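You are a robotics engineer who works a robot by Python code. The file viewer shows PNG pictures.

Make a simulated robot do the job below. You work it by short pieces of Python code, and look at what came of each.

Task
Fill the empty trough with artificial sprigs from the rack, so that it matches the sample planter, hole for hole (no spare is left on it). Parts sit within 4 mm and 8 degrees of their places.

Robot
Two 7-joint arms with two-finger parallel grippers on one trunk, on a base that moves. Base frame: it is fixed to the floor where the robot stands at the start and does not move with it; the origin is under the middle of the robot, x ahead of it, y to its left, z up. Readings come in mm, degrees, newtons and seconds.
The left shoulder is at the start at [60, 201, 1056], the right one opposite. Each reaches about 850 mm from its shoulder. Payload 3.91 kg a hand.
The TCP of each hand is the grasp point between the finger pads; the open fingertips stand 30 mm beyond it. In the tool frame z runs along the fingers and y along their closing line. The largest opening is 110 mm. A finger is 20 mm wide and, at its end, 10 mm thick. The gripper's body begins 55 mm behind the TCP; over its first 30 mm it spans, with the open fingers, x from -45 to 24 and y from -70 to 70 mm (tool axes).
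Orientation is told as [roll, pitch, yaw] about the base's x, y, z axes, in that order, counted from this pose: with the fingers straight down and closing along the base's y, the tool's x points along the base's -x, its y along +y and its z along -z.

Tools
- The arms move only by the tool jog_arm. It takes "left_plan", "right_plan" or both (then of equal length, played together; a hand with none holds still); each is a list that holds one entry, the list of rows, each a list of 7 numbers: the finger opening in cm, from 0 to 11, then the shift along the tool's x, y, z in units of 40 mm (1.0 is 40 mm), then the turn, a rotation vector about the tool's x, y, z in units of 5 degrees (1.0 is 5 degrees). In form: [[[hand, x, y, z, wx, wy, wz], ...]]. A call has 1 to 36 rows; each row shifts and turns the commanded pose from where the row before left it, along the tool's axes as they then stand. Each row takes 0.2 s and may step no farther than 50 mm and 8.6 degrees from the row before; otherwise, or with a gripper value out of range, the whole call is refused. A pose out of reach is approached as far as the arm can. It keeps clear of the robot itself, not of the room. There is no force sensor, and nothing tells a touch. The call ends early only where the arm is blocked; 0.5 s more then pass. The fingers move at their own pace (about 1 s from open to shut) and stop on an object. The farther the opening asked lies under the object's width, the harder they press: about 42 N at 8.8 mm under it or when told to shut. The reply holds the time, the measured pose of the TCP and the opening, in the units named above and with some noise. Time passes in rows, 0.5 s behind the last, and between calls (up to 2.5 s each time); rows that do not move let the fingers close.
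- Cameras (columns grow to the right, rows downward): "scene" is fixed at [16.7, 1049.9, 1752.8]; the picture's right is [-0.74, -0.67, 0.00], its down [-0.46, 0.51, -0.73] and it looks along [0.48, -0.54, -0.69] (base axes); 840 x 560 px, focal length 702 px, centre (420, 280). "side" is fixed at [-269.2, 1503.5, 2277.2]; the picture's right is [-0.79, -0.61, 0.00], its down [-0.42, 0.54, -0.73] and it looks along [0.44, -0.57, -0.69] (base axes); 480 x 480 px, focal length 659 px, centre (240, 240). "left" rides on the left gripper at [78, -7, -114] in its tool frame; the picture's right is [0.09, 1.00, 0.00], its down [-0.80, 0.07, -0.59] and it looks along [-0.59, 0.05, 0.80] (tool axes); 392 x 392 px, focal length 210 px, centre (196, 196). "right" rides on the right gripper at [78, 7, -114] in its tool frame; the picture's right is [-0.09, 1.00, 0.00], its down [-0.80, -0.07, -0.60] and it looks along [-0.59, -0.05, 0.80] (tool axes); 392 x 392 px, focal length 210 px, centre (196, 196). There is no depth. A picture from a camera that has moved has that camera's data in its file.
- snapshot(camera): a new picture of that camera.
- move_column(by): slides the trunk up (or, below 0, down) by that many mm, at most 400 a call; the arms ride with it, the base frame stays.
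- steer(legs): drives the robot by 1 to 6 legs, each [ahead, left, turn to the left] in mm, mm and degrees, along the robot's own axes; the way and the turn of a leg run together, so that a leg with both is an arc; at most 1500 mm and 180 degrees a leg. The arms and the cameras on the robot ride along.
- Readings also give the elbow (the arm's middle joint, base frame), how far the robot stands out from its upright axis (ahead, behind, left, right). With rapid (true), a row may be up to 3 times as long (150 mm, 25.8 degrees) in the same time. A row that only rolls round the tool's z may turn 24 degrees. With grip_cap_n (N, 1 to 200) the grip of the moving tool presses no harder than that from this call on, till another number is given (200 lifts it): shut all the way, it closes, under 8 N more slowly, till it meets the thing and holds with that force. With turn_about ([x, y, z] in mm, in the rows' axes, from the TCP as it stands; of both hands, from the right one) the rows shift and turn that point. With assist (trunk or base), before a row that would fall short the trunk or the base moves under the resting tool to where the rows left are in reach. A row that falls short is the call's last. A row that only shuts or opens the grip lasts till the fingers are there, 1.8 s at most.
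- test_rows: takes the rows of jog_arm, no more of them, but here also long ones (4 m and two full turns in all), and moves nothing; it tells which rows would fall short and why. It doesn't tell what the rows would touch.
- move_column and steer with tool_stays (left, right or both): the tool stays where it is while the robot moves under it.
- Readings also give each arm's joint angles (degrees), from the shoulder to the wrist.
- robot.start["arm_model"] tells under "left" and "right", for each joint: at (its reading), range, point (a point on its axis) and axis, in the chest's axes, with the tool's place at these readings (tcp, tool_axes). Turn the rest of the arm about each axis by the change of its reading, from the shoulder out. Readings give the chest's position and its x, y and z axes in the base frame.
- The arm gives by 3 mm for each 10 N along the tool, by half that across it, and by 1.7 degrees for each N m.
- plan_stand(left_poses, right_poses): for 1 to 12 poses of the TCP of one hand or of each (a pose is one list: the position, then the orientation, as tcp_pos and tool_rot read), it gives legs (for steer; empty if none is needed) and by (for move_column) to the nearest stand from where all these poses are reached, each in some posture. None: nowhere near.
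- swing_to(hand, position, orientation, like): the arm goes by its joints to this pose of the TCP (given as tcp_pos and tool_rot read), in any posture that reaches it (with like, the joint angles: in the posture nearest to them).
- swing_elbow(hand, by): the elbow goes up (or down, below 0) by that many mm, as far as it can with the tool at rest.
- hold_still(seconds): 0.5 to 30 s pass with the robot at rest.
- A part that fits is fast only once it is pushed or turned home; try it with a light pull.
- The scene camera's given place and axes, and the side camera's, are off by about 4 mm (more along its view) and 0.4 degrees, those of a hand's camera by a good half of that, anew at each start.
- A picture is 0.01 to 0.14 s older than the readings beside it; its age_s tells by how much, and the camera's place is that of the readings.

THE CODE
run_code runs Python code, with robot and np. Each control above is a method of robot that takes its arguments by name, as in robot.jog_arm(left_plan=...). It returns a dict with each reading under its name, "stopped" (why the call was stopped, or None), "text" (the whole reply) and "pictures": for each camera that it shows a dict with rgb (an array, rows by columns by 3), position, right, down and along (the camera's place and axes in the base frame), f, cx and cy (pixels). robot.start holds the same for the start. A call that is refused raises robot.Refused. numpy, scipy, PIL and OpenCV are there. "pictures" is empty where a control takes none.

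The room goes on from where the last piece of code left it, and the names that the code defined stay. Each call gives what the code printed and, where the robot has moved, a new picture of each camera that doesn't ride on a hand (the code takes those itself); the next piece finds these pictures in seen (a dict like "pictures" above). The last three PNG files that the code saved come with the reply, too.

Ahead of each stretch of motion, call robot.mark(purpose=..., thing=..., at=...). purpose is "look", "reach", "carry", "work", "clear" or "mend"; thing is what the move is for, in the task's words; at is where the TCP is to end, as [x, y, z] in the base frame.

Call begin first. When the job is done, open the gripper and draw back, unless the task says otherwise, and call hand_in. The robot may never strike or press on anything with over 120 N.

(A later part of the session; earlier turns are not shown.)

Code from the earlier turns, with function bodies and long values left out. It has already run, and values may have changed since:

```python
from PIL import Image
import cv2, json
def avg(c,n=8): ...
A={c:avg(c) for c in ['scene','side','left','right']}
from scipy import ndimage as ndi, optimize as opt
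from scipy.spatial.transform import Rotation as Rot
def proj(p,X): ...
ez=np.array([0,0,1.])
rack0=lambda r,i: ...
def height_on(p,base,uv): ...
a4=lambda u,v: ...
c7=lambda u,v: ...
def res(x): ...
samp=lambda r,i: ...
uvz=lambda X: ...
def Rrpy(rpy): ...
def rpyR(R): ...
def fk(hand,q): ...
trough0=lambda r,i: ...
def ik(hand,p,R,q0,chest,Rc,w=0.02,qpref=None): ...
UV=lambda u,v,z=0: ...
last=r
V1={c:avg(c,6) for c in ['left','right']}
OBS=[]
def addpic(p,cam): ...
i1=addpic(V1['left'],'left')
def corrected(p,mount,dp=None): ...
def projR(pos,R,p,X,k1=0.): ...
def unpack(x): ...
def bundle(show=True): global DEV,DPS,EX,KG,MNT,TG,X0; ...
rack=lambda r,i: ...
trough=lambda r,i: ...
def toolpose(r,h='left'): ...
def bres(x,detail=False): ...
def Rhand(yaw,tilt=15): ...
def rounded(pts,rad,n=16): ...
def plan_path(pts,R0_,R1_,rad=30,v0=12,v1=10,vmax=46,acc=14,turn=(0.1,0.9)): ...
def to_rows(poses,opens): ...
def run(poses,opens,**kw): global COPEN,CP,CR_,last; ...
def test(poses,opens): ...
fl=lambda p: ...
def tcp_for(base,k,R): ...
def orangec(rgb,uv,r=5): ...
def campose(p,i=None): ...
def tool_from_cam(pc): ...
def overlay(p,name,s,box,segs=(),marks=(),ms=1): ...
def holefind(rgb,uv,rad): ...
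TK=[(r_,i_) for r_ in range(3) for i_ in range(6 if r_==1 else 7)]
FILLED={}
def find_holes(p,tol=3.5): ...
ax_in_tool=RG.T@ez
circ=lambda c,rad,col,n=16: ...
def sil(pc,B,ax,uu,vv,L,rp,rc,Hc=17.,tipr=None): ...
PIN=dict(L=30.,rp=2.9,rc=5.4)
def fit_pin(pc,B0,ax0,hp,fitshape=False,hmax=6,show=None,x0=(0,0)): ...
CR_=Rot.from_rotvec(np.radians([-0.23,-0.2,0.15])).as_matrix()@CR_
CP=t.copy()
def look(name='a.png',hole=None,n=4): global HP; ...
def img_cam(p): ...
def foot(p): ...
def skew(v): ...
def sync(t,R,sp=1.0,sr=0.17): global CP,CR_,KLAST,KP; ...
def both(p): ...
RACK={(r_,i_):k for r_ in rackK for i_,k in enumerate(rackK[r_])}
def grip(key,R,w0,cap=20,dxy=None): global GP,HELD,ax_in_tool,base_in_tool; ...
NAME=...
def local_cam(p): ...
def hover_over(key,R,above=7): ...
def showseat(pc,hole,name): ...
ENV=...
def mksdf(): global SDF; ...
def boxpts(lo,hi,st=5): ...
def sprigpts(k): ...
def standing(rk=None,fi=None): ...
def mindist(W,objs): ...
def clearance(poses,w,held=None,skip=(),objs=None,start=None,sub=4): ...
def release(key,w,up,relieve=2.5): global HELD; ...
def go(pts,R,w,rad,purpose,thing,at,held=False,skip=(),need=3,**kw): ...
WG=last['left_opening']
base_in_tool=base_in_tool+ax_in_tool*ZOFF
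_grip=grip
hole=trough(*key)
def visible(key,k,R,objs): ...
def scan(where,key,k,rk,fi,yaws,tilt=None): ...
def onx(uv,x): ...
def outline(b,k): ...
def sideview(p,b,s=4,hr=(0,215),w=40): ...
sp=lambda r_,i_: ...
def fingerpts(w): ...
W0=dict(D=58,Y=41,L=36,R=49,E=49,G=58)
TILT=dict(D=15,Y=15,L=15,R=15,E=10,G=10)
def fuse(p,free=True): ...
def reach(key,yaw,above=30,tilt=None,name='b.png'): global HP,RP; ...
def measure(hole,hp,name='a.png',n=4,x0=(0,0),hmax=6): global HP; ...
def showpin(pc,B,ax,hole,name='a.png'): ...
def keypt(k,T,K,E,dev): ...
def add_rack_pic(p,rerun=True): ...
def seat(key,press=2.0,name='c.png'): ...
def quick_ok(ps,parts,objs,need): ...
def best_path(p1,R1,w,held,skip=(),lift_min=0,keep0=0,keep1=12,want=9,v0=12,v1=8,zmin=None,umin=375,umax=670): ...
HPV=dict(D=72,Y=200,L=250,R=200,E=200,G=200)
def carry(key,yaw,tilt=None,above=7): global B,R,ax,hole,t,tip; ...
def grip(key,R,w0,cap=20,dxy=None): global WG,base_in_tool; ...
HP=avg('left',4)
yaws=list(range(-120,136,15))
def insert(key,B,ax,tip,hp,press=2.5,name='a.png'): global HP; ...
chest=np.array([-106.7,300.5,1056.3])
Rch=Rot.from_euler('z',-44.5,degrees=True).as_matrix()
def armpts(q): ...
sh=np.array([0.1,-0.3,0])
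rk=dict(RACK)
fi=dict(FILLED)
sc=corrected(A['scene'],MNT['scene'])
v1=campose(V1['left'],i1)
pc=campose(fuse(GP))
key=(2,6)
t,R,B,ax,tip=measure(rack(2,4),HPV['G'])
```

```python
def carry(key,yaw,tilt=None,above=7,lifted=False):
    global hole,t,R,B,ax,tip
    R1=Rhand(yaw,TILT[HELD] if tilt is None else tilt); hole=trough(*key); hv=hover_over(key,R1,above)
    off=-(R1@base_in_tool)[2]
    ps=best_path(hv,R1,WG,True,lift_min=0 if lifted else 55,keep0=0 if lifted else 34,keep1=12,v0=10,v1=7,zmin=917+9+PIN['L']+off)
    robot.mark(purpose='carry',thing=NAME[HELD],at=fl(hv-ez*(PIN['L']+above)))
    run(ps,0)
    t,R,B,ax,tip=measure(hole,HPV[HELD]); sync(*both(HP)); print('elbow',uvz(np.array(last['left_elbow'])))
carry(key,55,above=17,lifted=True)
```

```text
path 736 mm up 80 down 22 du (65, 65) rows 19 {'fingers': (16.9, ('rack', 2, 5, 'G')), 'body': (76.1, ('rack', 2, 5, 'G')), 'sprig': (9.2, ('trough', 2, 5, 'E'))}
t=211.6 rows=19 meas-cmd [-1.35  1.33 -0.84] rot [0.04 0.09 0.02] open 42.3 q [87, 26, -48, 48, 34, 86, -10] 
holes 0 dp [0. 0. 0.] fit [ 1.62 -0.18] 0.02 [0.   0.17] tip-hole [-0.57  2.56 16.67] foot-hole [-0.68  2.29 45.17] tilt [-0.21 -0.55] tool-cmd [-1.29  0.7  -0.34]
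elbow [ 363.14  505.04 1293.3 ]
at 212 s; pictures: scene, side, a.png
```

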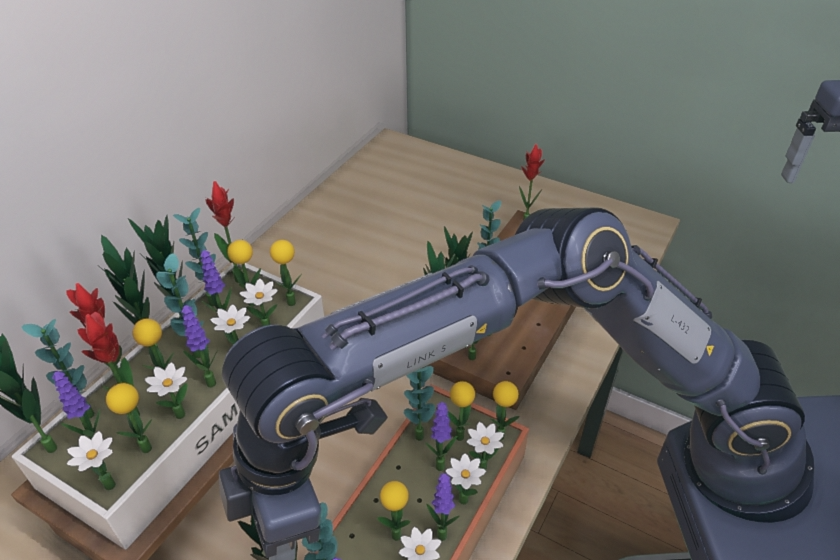

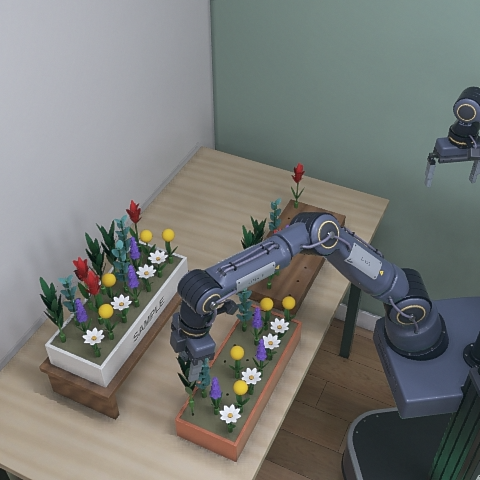

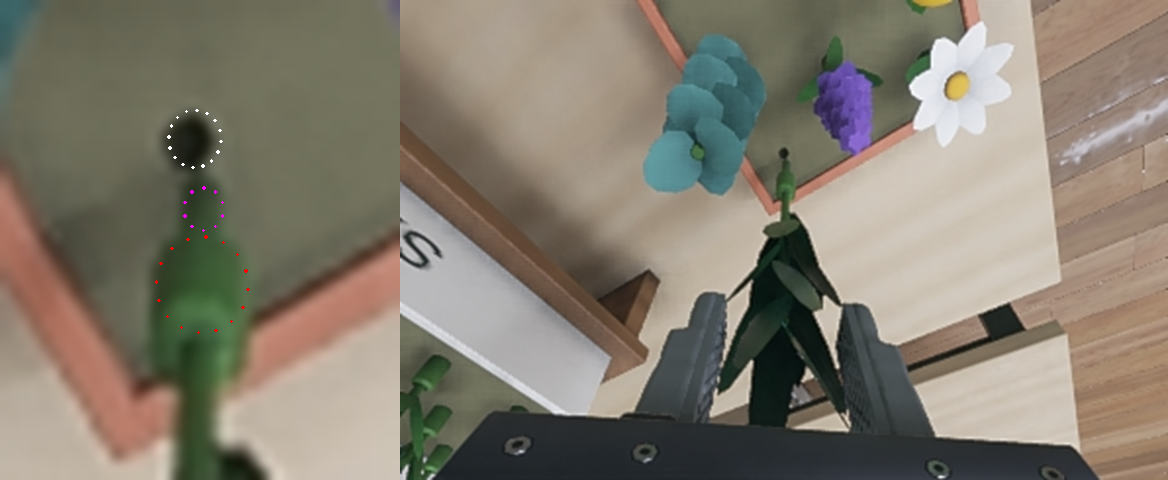

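```python
def target_hole(p,key):
    pc=campose(p); X=trough(*key); uv=proj(pc,X); s=p['f']/((X-pc['position'])@pc['along']); g=np.asarray(p['rgb'],np.float32).mean(2)
    x0,y0=int(uv[0])-8,int(uv[1])-8; w=cv2.resize(g[y0:y0+17,x0:x0+17],None,fx=6,fy=6,interpolation=cv2.INTER_CUBIC)
    yy,xx=(np.mgrid[0:102,0:102]+.5)/6; c=uv-[x0,y0]
    for it in range(4):
        rr=np.hypot(xx-c[0],yy-c[1]); bg=np.median(w[(rr>3.5*s+1.2)&(rr<3.5*s+2.5)]); lo=w[rr<3.5*s].min()
        m=(w<lo+0.45*(bg-lo))&(rr<3.5*s+0.8); c=np.array([xx[m].mean(),yy[m].mean()])
    ok=lo<0.55*bg and 0.72<np.sqrt(m.sum()/36/np.pi)/(3.5*s)<1.15
    return (c+[x0,y0]) if ok else None
TARGET=None
def img_cam(p):
    hs=find_holes(p)
    if TARGET is not None and TARGET not in hs:
        c=target_hole(p,TARGET)
        if c is not None: hs[TARGET]=c
    def f(dp):
        pc=corrected(p,MNT['left'],dp)
        return np.r_[np.ravel([(proj(pc,trough(*k))-uv)/0.15 for k,uv in hs.items()]),dp/[.7,.7,.7,.06,.06,.06]]
    o=opt.least_squares(f,np.zeros(6),loss='soft_l1'); return corrected(p,MNT['left'],o.x),hs,o.x
_measure=measure
def measure(hole,hp,**kw):
    global TARGET
    ks=[k for k in TK if np.linalg.norm(trough(*k)-hole)<5]; TARGET=ks[0] if ks else None
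    try: return _measure(hole,hp,**kw)
    finally: TARGET=None
t,R,B,ax,tip=measure(hole,HPV['G'])
fw=lambda: (lambda v:v/np.linalg.norm(v))(-CR_[:,0]*[1,1,0])
sh=-0.6*fw(); B=B+sh; tip=tip+sh
seat(key,press=2.0)
```

```text
holes 1 dp [-0.59 -0.35 -0.14] fit [ 1.46 -0.18] 0.02 [0.   0.16] tip-hole [-1.47  2.02 16.45] foot-hole [-1.56  1.77 44.95] tilt [-0.18 -0.5 ] tool-cmd [-1.63  0.23 -0.43]
t=213.4 rows=8 meas-cmd [-1.3  -0.68  4.83] rot [0.17 0.14 0.03] open 42.3 q [83, 27, -50, 55, 35, 79, -12] 
seated? holes 0 tool-cmd [-1.27 -0.38  4.73] foot-hole (no slip) [-0.05  0.64  3.16]
Traceback (most recent call last):
  File "code56", line 30, in <module>
    seat(key,press=2.0)
    ~~~~^^^^^^^^^^^^^^^
  File "code40", line 38, in seat
    assert abs(fz)<2.5 and e>0.3,(fz,e)
           ^^^^^^^^^^^^^^^^^^^^^
AssertionError: (np.float64(3.163130226430212), np.float64(4.726381569077603))
at 213 s; pictures: scene, side, a.png, c.png
```

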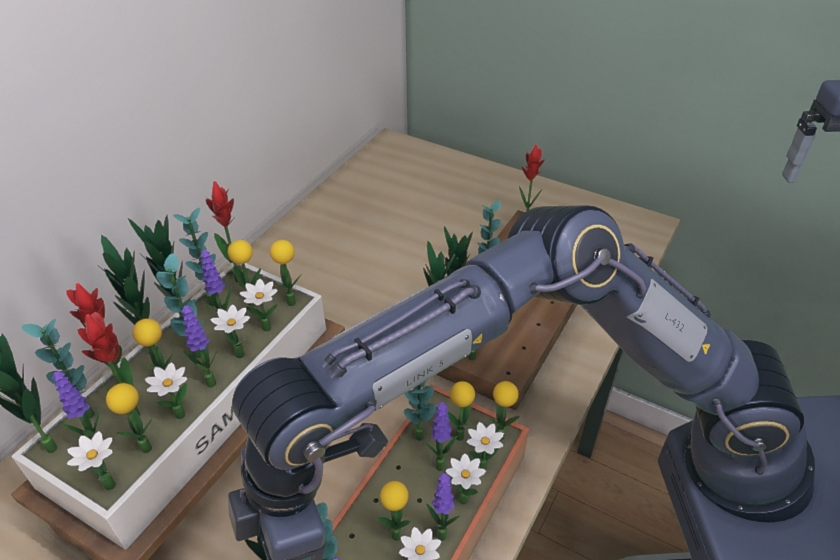

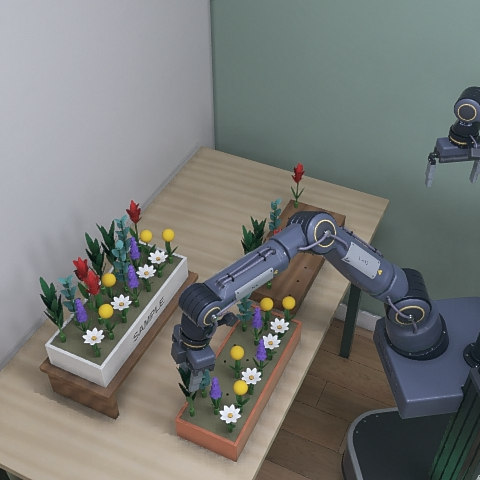

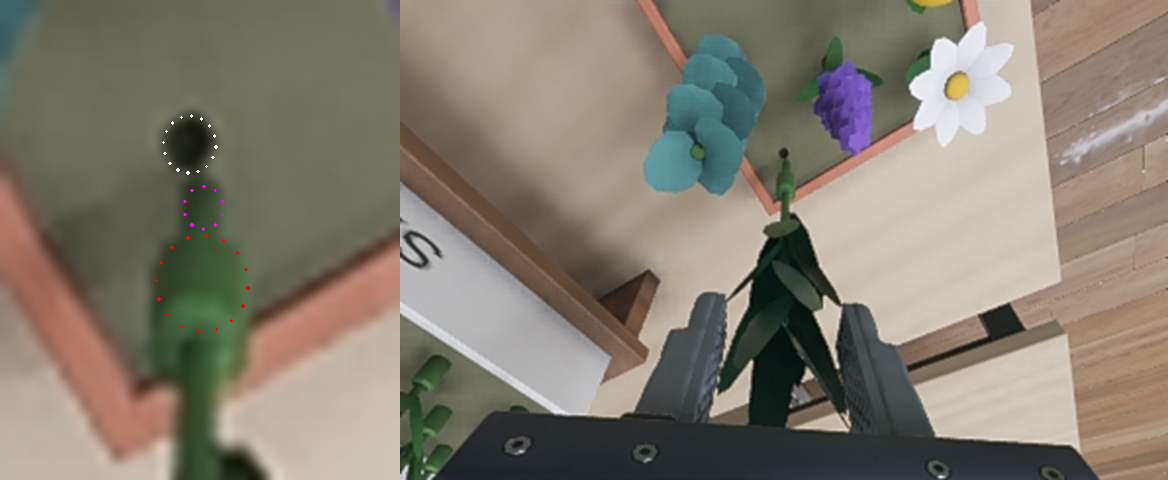

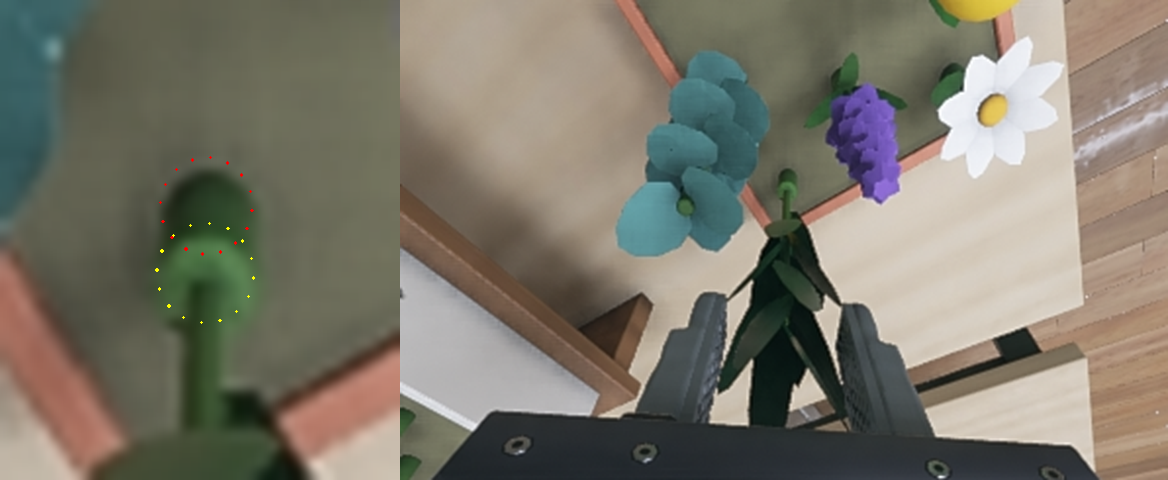

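```python
print(TG,KG,MNT['left'])
sd_=corrected(avg('side',6),MNT['side'])
mk=[m for k in [(2,6),(0,6),(1,5),(2,5),(0,5)] for m in circ(trough(*k),5.5,(255,0,0),12)+circ(trough(*k)+ez*20,5.5,(255,255,0),12)]
im1=overlay(sd_,None,12,(178,385,248,440),[],mk,1.2); im2=overlay(sd_,None,12,(178,385,248,440))
Image.fromarray(np.hstack([np.array(im1),np.array(im2)])).save('a.png')
pc=campose(fuse(HP,False))
mk=[m for k in [(2,6),(0,6),(1,5)] for m in circ(trough(*k),5.5,(255,0,0),16)+circ(trough(*k)+ez*20,5.5,(255,255,0),16)]+[(trough(0,6)+ez*EX[1],(0,0,255))]
overlay(pc,'b.png',8,(150,15,340,130),[],mk,1.2); None
```

```text
[312.78 558.35 909.64  12.08  56.    49.  ] [459.37  86.96 882.48  12.06  60.    63.91] [ 0.38  1.54  1.95  0.22 -0.06 -0.21]
at 213 s; pictures: a.png, b.png
```

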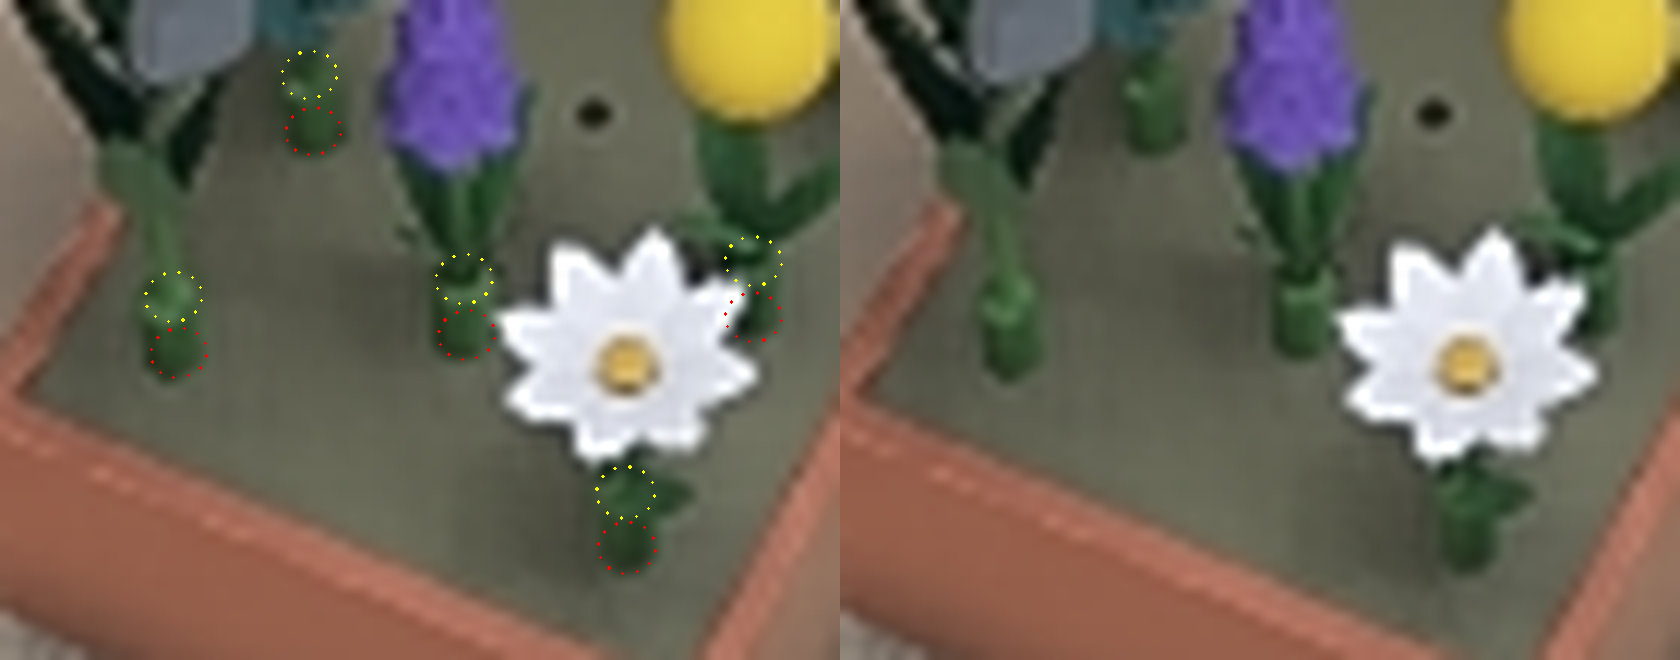

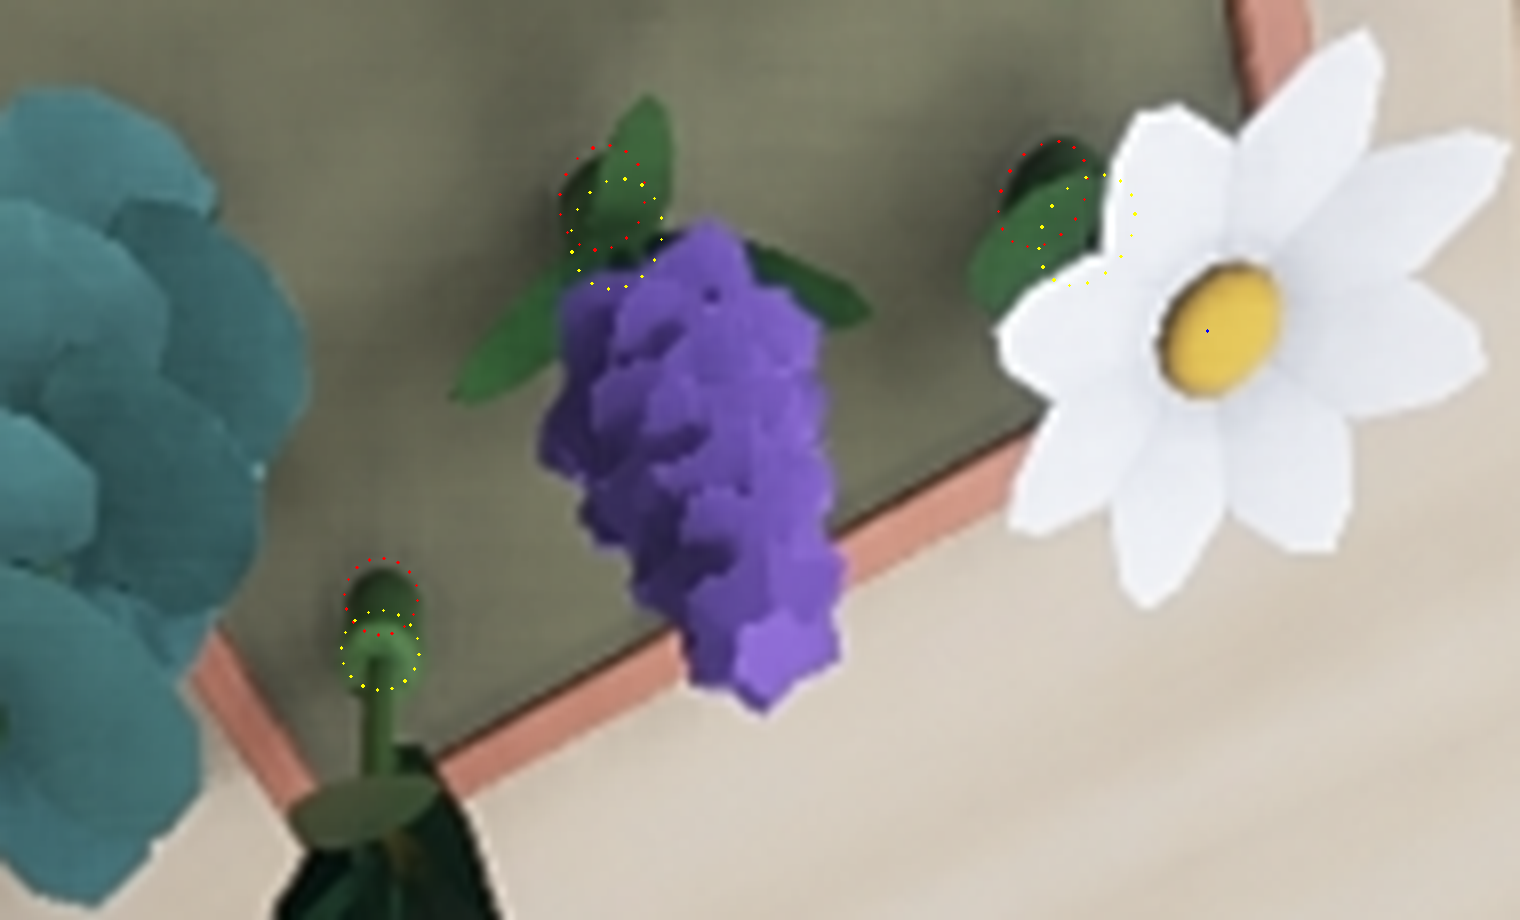

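```python
OBS[:]=[o for o in OBS if not(o[1][0]=='H' and o[3]==0.8)]
bundle(False); print(TG,KG,MNT['left'])
def grip(key,R,w0,cap=20,dxy=None):
    global base_in_tool,WG
    _grip(key,R,w0,cap,dxy); base_in_tool=base_in_tool+ax_in_tool*(TG[2]-28.0-KG[2]); WG=last['left_opening']
release(key,W0['G'],75,relieve=4)
rk=dict(RACK); fi=dict(FILLED)
print(' '*11,''.join(f'{y:>4}' for y in yaws))
scan('rack',(2,3),'E',rk,fi,yaws); scan('trough',(1,2),'E',rk,fi,yaws)
```

```text
[313.05 558.2  909.71  12.07  56.    49.  ] [459.41  87.03 882.4   12.06  60.    63.93] [ 0.5   1.55  1.97  0.23 -0.05 -0.2 ]
t=215.5 rows=6 meas-cmd [-1.   -0.78 -0.87] rot [ 0.   -0.   -0.01] open 55.4 q [89, 26, -50, 41, 36, 92, -8] 
            -120-105 -90 -75 -60 -45 -30 -15   0  15  30  45  60  75  90 105 120 135
E ra (2, 3)   23  19  19  19  31  27  24  30  34  30  26  32  40  41  44  51  47  32
E tr (1, 2)   10   9  14  23  25  16 10x   8   9   8   8   9  10  10 10x  17  21  14
at 216 s; pictures: scene, side
```

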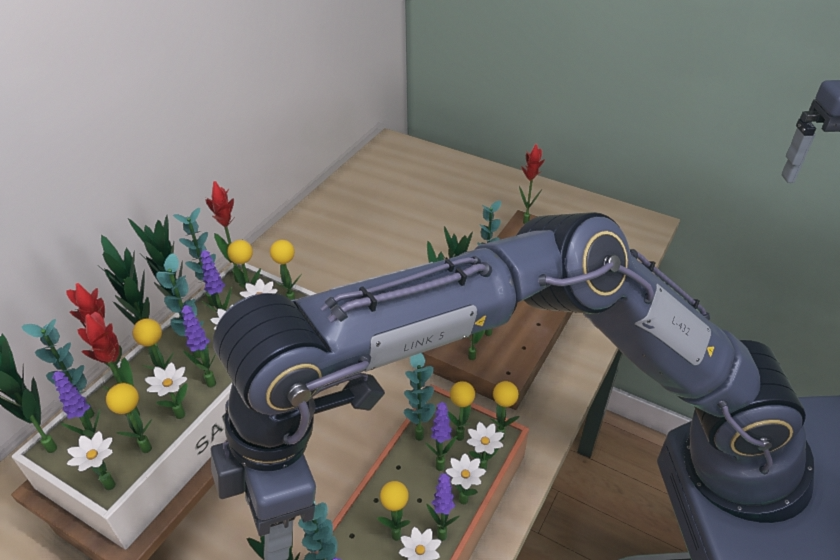

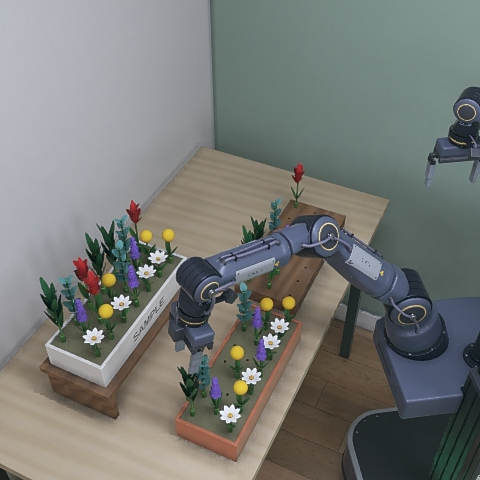

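```python
t=reach((2,3),0,above=60)
grip((2,3),RP,W0['E'],dxy=-(t-CP)*[.5,.5,0])
key=(1,2); carry(key,0,above=19)
```

```text
path 675 mm up 0 down 35 du (None, None) rows 17 {'fingers': (5.8, ('rack', 2, 5, 'G')), 'body': (63.5, ('rack', 2, 5, 'G'))}
t=219.7 rows=17 meas-cmd [ 0.41 -0.3   0.27] rot [-0.27 -0.16  0.05] open 46.6 q [12, 18, -7, 78, -24, 70, 42] 
[((1, 2), None, [0.0, -0.1]), ((1, 3), None, [-0.1, -0.1]), ((2, 1), None, [-0.0, -0.2]), ((2, 2), None, [0.0, 0.0]), ((2, 4), None, [-0.1, 0.0])]
tool-cmd [0.24 0.   0.27] K [459.4   87.02 882.39  12.06]
t=222.8 rows=5 meas-cmd [ 1.6  -0.99  0.39] rot [-0.1  -0.02  0.18] open 32.6 q [14, 21, -8, 84, -24, 61, 43] 
base in tool [ 24.22   0.89 139.12]
path 793 mm up 155 down 162 du (-115, None) rows 20 {'fingers': (29.6, ('trough', 1, 1, 'L')), 'body': (34.5, ('rack', 2, 5, 'G')), 'sprig': (18.5, ('trough', 1, 3, 'Y'))}
t=227.2 rows=20 meas-cmd [ 0.13  0.31 -0.7 ] rot [ 0.  -0.   0.1] open 32.4 q [1, -36, -56, 95, -39, 77, -5] 
holes 1 dp [-0.94 -0.25 -0.21] fit [-0.05  1.14] 0.015 [0.01 0.18] tip-hole [-1.6   0.87 17.91] foot-hole [-1.54  0.72 46.41] tilt [ 0.11 -0.29] tool-cmd [-1.17 -0.32 -1.09]
elbow [ 122.61  589.8  1315.8 ]
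at 227 s; pictures: scene, side, b.png, a.png
```

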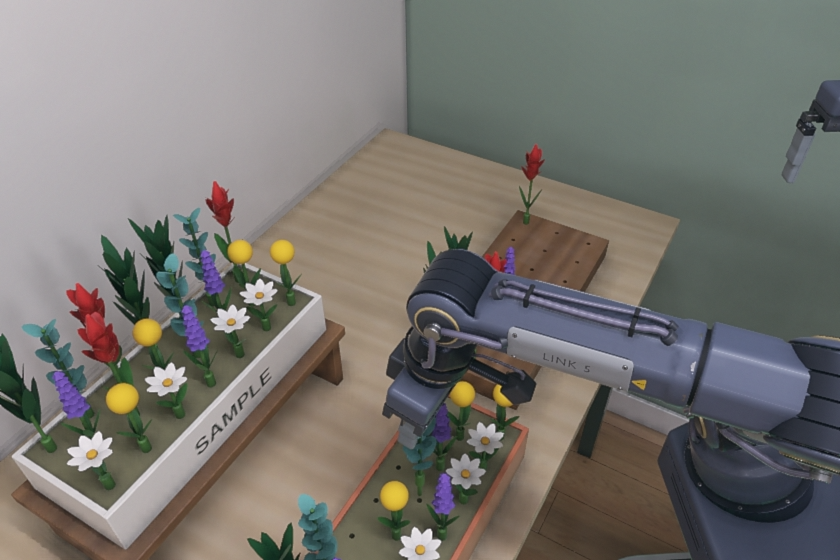

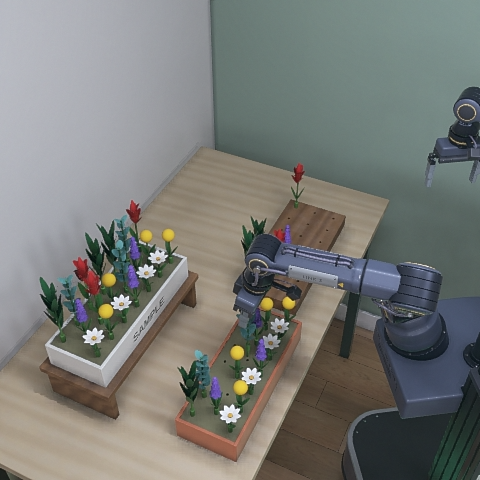

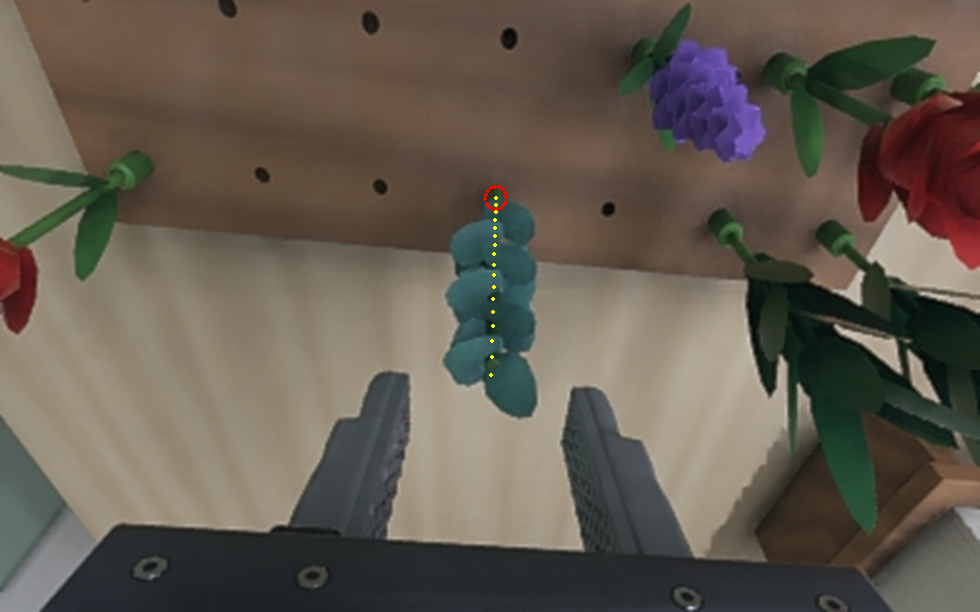

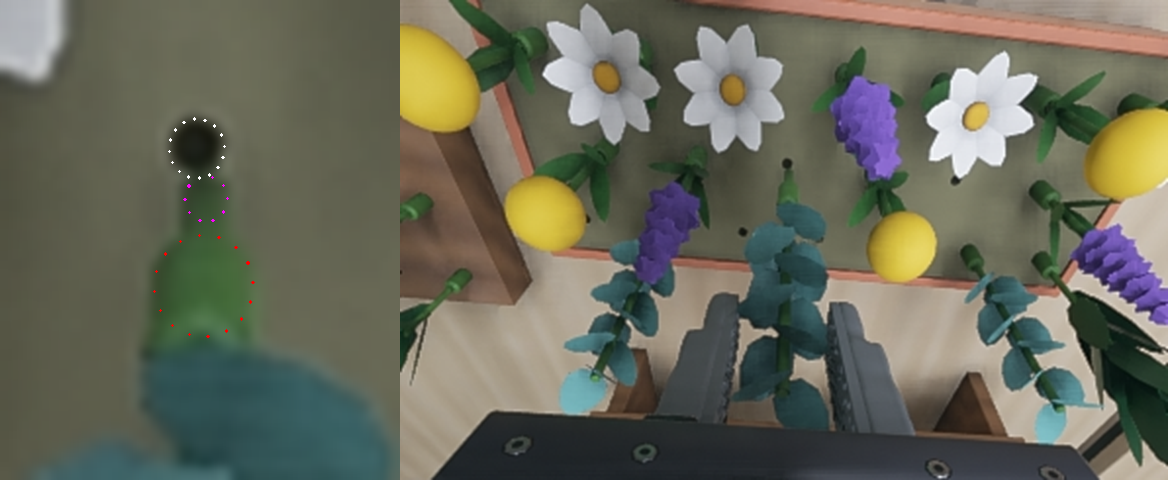

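```python
sh=0.5*fw(); B=B+sh; tip=tip+sh
seat(key,press=2.0)
release(key,W0['E'],70)
rk=dict(RACK); fi=dict(FILLED)
ys=list(range(-70,-20,5))+list(range(30,65,5)); print(' '*11,''.join(f'{y:>4}' for y in ys))
scan('rack',(1,6),'R',rk,fi,ys); scan('trough',(2,4),'R',rk,fi,ys)
```

```text
t=229.2 rows=8 meas-cmd [-0.95 -0.22  1.46] rot [-0.09 -0.02  0.18] open 32.4 q [-2, -37, -63, 100, -42, 70, -3] 
seated? holes 0 tool-cmd [-0.38 -0.58  1.03] foot-hole (no slip) [ 0.4  -0.08 -0.14]
t=230.7 rows=5 meas-cmd [-1.05  1.08 -0.34] rot [-0.09 -0.02  0.08] open 46.3 q [1, -36, -54, 91, -39, 82, -6] 
             -70 -65 -60 -55 -50 -45 -40 -35 -30 -25  30  35  40  45  50  55  60
R ra (1, 6)   -0   1   2   4   6   8   5   3   2   1  -1   1   4   5   4   2  -0
R tr (2, 4)   14  13  13  10   8   5   1  -2  -4  -6 -1x  0x   3   6   8  12  14
at 231 s; pictures: scene, side, c.png
```

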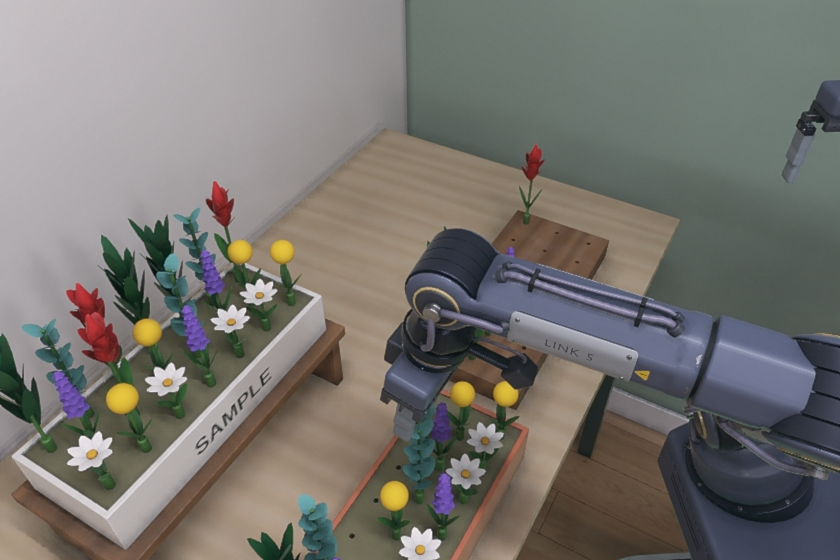

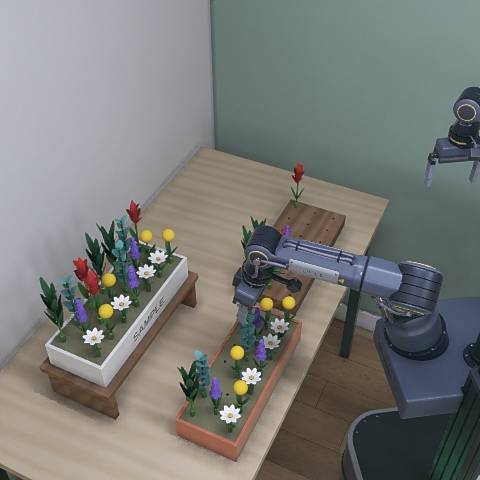

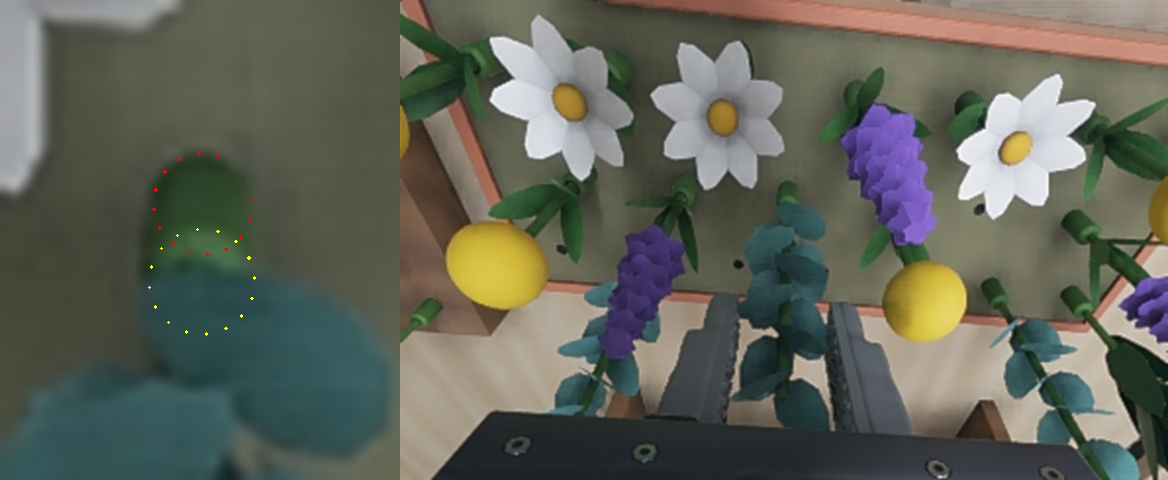

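```python
t=reach((1,6),-45,above=60)
grip((1,6),RP,W0['R'],dxy=-(t-CP)*[.5,.5,0])
pc=campose(fuse(GP)); overlay(pc,'a.png',3,(0,0,392,245),[],circ(rack(1,6),5.5,(255,0,0))+[(rack(1,6)+ez*h,(255,255,0)) for h in range(0,170,10)],1.5); None
print(uvz(np.array(last['left_elbow'])))
```

```text
path 299 mm up 0 down 35 du (None, None) rows 9 {'fingers': (8.2, ('rack', 2, 6, 'G')), 'body': (68.4, ('rack', 2, 6, 'G'))}
t=233.0 rows=9 meas-cmd [ 0.64  0.55 -0.14] rot [-0.11 -0.17 -0.  ] open 49.3 q [-21, -19, -50, 103, -28, 66, -16] 
[((0, 0), None, [-0.2, 0.2]), ((0, 1), None, [-0.2, 0.3]), ((0, 2), None, [-0.3, 0.1]), ((0, 3), None, [-0.4, -0.0]), ((0, 4), None, [-0.3, 0.3]), ((0, 5), None, [-0.3, 0.3]), ((0, 6), None, [-0.4, 0.5]), ((1, 0), None, [-0.6, -0.6]), ((1, 1), None, [-0.7, -0.6]), ((1, 2), None, [-0.2, 0.1]), ((2, 1), None, [-0.3, -0.1])]
tool-cmd [-0.04  0.22  0.51] K [459.35  86.97 882.45  12.05]
t=236.2 rows=5 meas-cmd [-0.57 -1.68  0.19] rot [ 0.22 -0.02  0.05] open 39.9 q [-25, -15, -62, 109, -26, 53, -19] 
base in tool [ 36.9    0.69 144.96]
[ 236.89  523.38 1350.9 ]
at 236 s; pictures: scene, side, b.png, a.png
```

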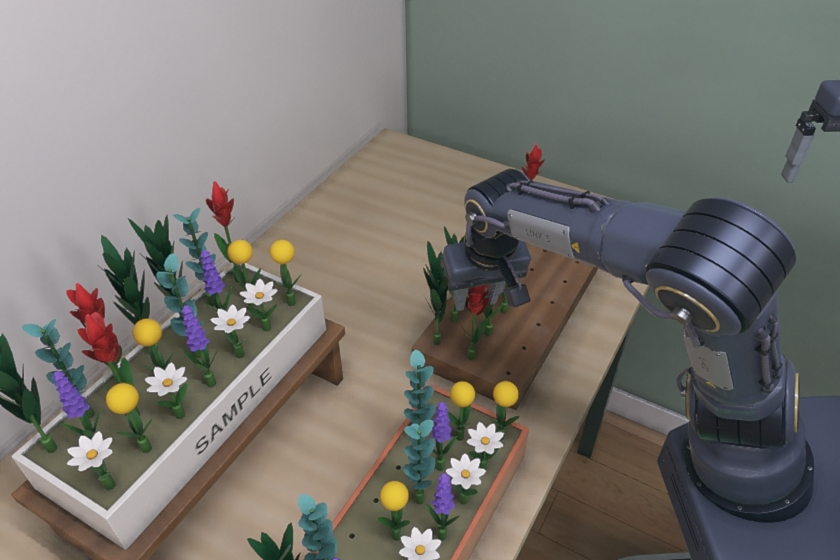

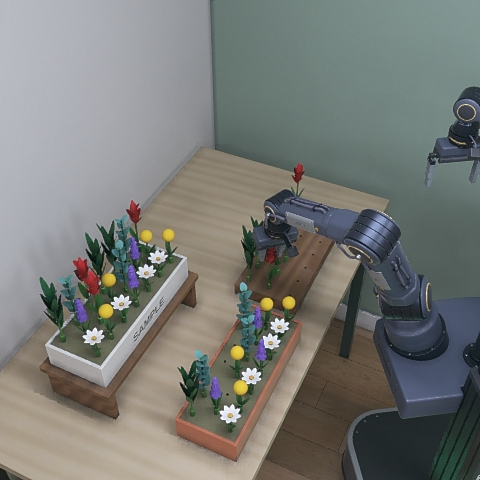

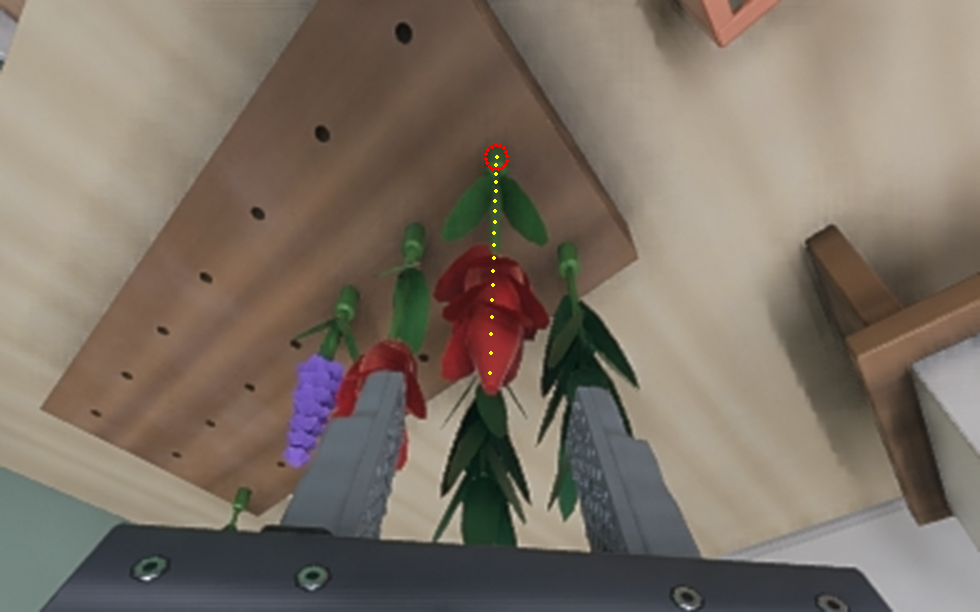

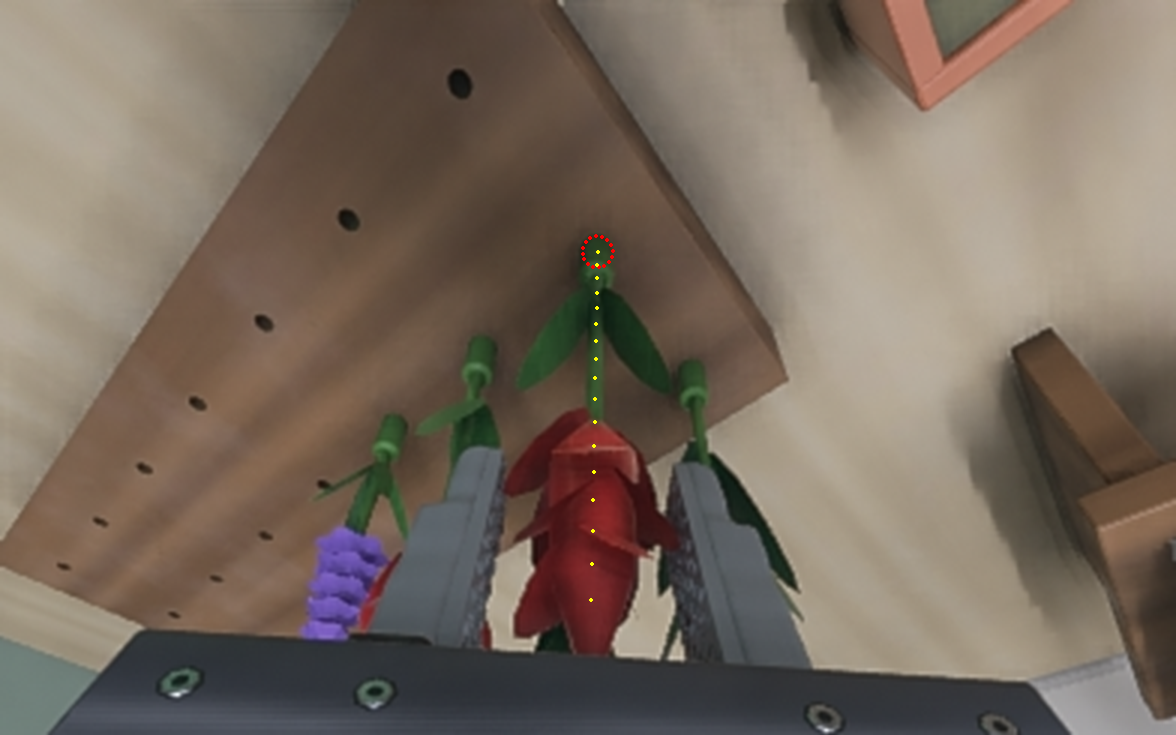

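```python
key=(2,4)
def lift_check(src,key,yaw,h=50):
    global t,R,B,ax,tip
    robot.mark(purpose='carry',thing=NAME[HELD],at=fl(hover_over(key,Rhand(yaw,TILT[HELD]),0)-ez*28))
    run(plan_path([CP,CP+ez*h],CR_,CR_,v0=10,v1=14),0)
    t,R,B,ax,tip=measure(rack(*src),HPV[HELD],name='b.png')
    assert np.linalg.norm((tip-rack(*src))[:2])<5 and abs(last['left_opening']-WG)<1.5
lift_check((1,6),key,-60)
carry(key,-60,above=16,lifted=True)
```

```text
t=237.2 rows=3 meas-cmd [-0.47  1.22  0.59] rot [ 0.22 -0.02  0.05] open 39.7 q [-21, -18, -52, 104, -28, 64, -16] 
holes 0 dp [0. 0. 0.] fit [0.39 0.83] 0.027 [-0.09  0.25] tip-hole [ 0.46  1.53 21.17] foot-hole [ 0.32  1.41 49.67] tilt [-0.28 -0.24] tool-cmd [0.01 0.34 0.25]
path 479 mm up 40 down 22 du (None, 115) rows 13 {'fingers': (9.8, ('rack', 2, 6, 'G')), 'body': (52.2, ('trough', 2, 6, 'G')), 'sprig': (13.3, ('trough', 2, 5, 'E'))}
t=240.2 rows=13 meas-cmd [ 1.07  1.06 -0.02] rot [-0.07 -0.07  0.2 ] open 39.7 q [-27, -41, -80, 62, -37, 95, -79] 
holes 4 dp [ 0.09 -0.86 -0.29] fit [0.5  0.53] 0.016 [0.02 0.16] tip-hole [ 1.5  -1.34 15.28] foot-hole [ 1.37 -1.3  43.78] tilt [-0.27  0.09] tool-cmd [ 0.52 -1.11 -0.72]
elbow [ 201.9   641.54 1259.5 ]
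at 240 s; pictures: scene, side, b.png, a.png
```

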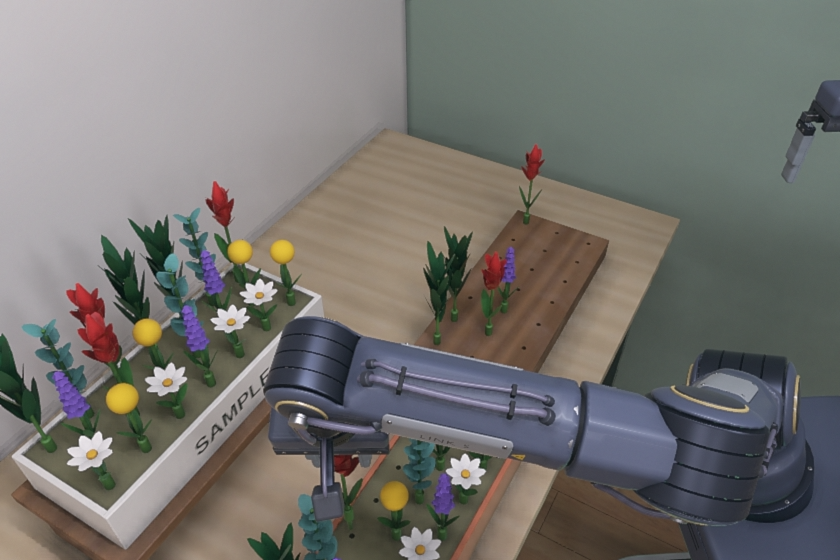

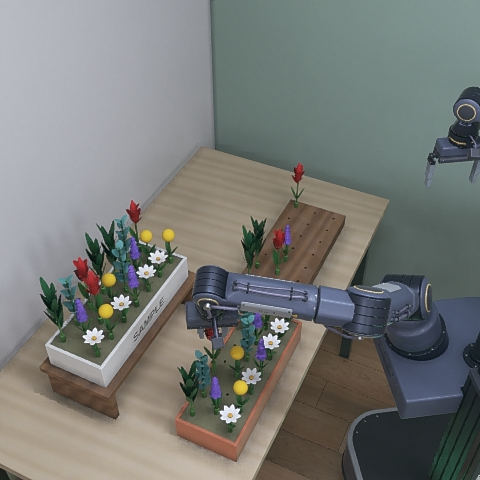

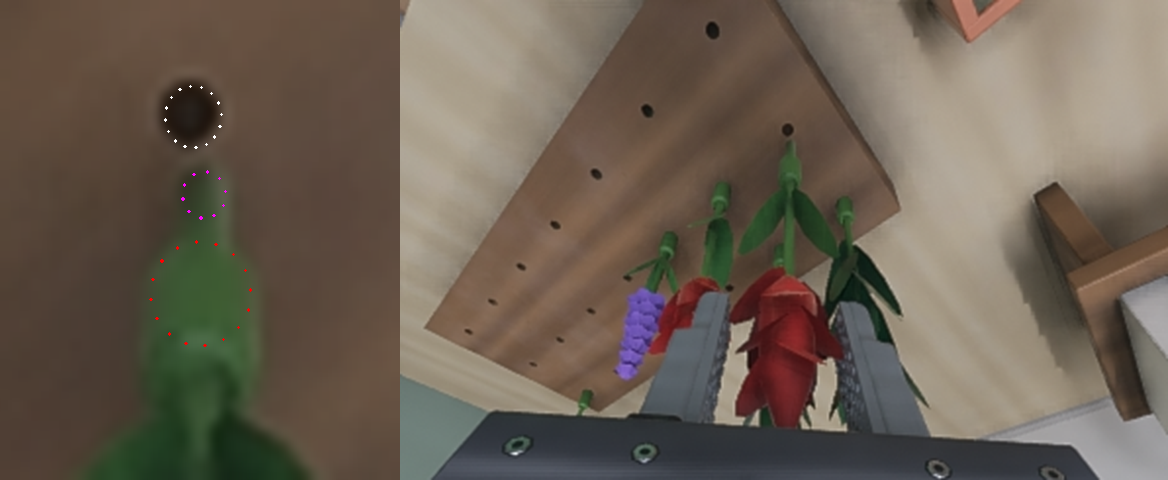

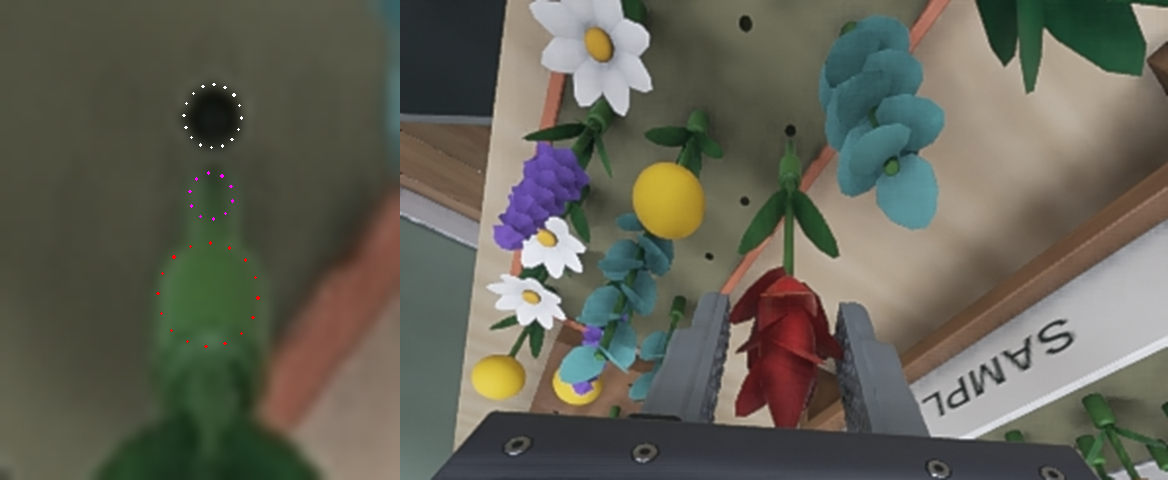

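```python
sh=-0.3*fw(); B=B+sh; tip=tip+sh
seat(key,press=2.0)
release(key,W0['R'],68)
t=reach((1,5),0,above=60)
grip((1,5),RP,W0['R'],dxy=-(t-CP)*[.5,.5,0])
key=(1,4)
lift_check((1,5),key,0)
carry(key,0,above=16,lifted=True)
```

```text
t=242.2 rows=8 meas-cmd [-0.49 -0.76  1.62] rot [-0.07 -0.06  0.1 ] open 39.6 q [-27, -44, -82, 68, -39, 89, -78] 
seated? holes 1 tool-cmd [-0.6  -1.17  1.12] foot-hole (no slip) [-0.31 -0.19 -0.32]
t=244.1 rows=5 meas-cmd [-1.19 -1.26  2.02] rot [ 0.06 -0.21  0.25] open 48.5 q [-27, -39, -79, 58, -36, 98, -79] 
path 442 mm up 0 down 35 du (None, None) rows 12 {'fingers': (14.4, ('rack', 1, 5, 'R')), 'body': (73.2, ('rack', 2, 6, 'G'))}
t=246.8 rows=12 meas-cmd [ 2.09  1.53 -1.81] rot [-0.  -0.  -0.1] open 48.5 q [10, -6, -14, 103, -30, 62, 39] 
[((1, 2), None, [-0.8, -0.4]), ((1, 3), None, [-0.7, -0.2]), ((1, 6), None, [-0.6, -0.3]), ((2, 1), None, [-0.7, 0.0]), ((2, 2), None, [-0.6, -0.2]), ((2, 3), None, [-0.4, -0.1]), ((2, 4), None, [-0.4, -0.1])]
tool-cmd [ 1.44  0.76 -0.75] K [459.39  86.95 882.42  12.05]
t=249.5 rows=5 meas-cmd [ 0.38 -0.26  0.13] rot [-0.23  0.16 -0.05] open 38.0 q [12, -2, -17, 110, -31, 51, 41] 
base in tool [ 35.36   0.61 145.17]
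t=251.2 rows=3 meas-cmd [-0.92  0.54  1.13] rot [-0.23  0.16 -0.05] open 37.9 q [11, -6, -15, 105, -30, 61, 40] 
holes 1 dp [ 0.34 -0.17 -0.08] fit [-0.11  0.78] 0.026 [-0.09  0.28] tip-hole [-0.26  0.12 21.81] foot-hole [-0.24  0.08 50.31] tilt [ 0.05 -0.07] tool-cmd [ 0.06 -0.04  0.68]
path 709 mm up 140 down 102 du (None, -115) rows 18 {'fingers': (17.5, ('trough', 2, 5, 'E')), 'body': (56.7, ('trough', 2, 6, 'G')), 'sprig': (10.7, ('trough', 0, 3, 'L'))}
t=255.7 rows=18 meas-cmd [-0.22 -0.25  0.91] rot [-0.23  0.16 -0.05] open 37.9 q [-11, -50, -60, 79, -54, 87, -14] 
holes 1 dp [-0.4  -0.51 -0.17] fit [-0.39  0.53] 0.014 [0.01 0.18] tip-hole [-1.17 -0.63 16.47] foot-hole [-1.09 -0.63 44.97] tilt [ 0.16 -0.  ] tool-cmd [-0.37 -0.71  0.48]
elbow [ 116.96  655.61 1241.9 ]
at 256 s; pictures: scene, side, c.png, b.png, a.png
```

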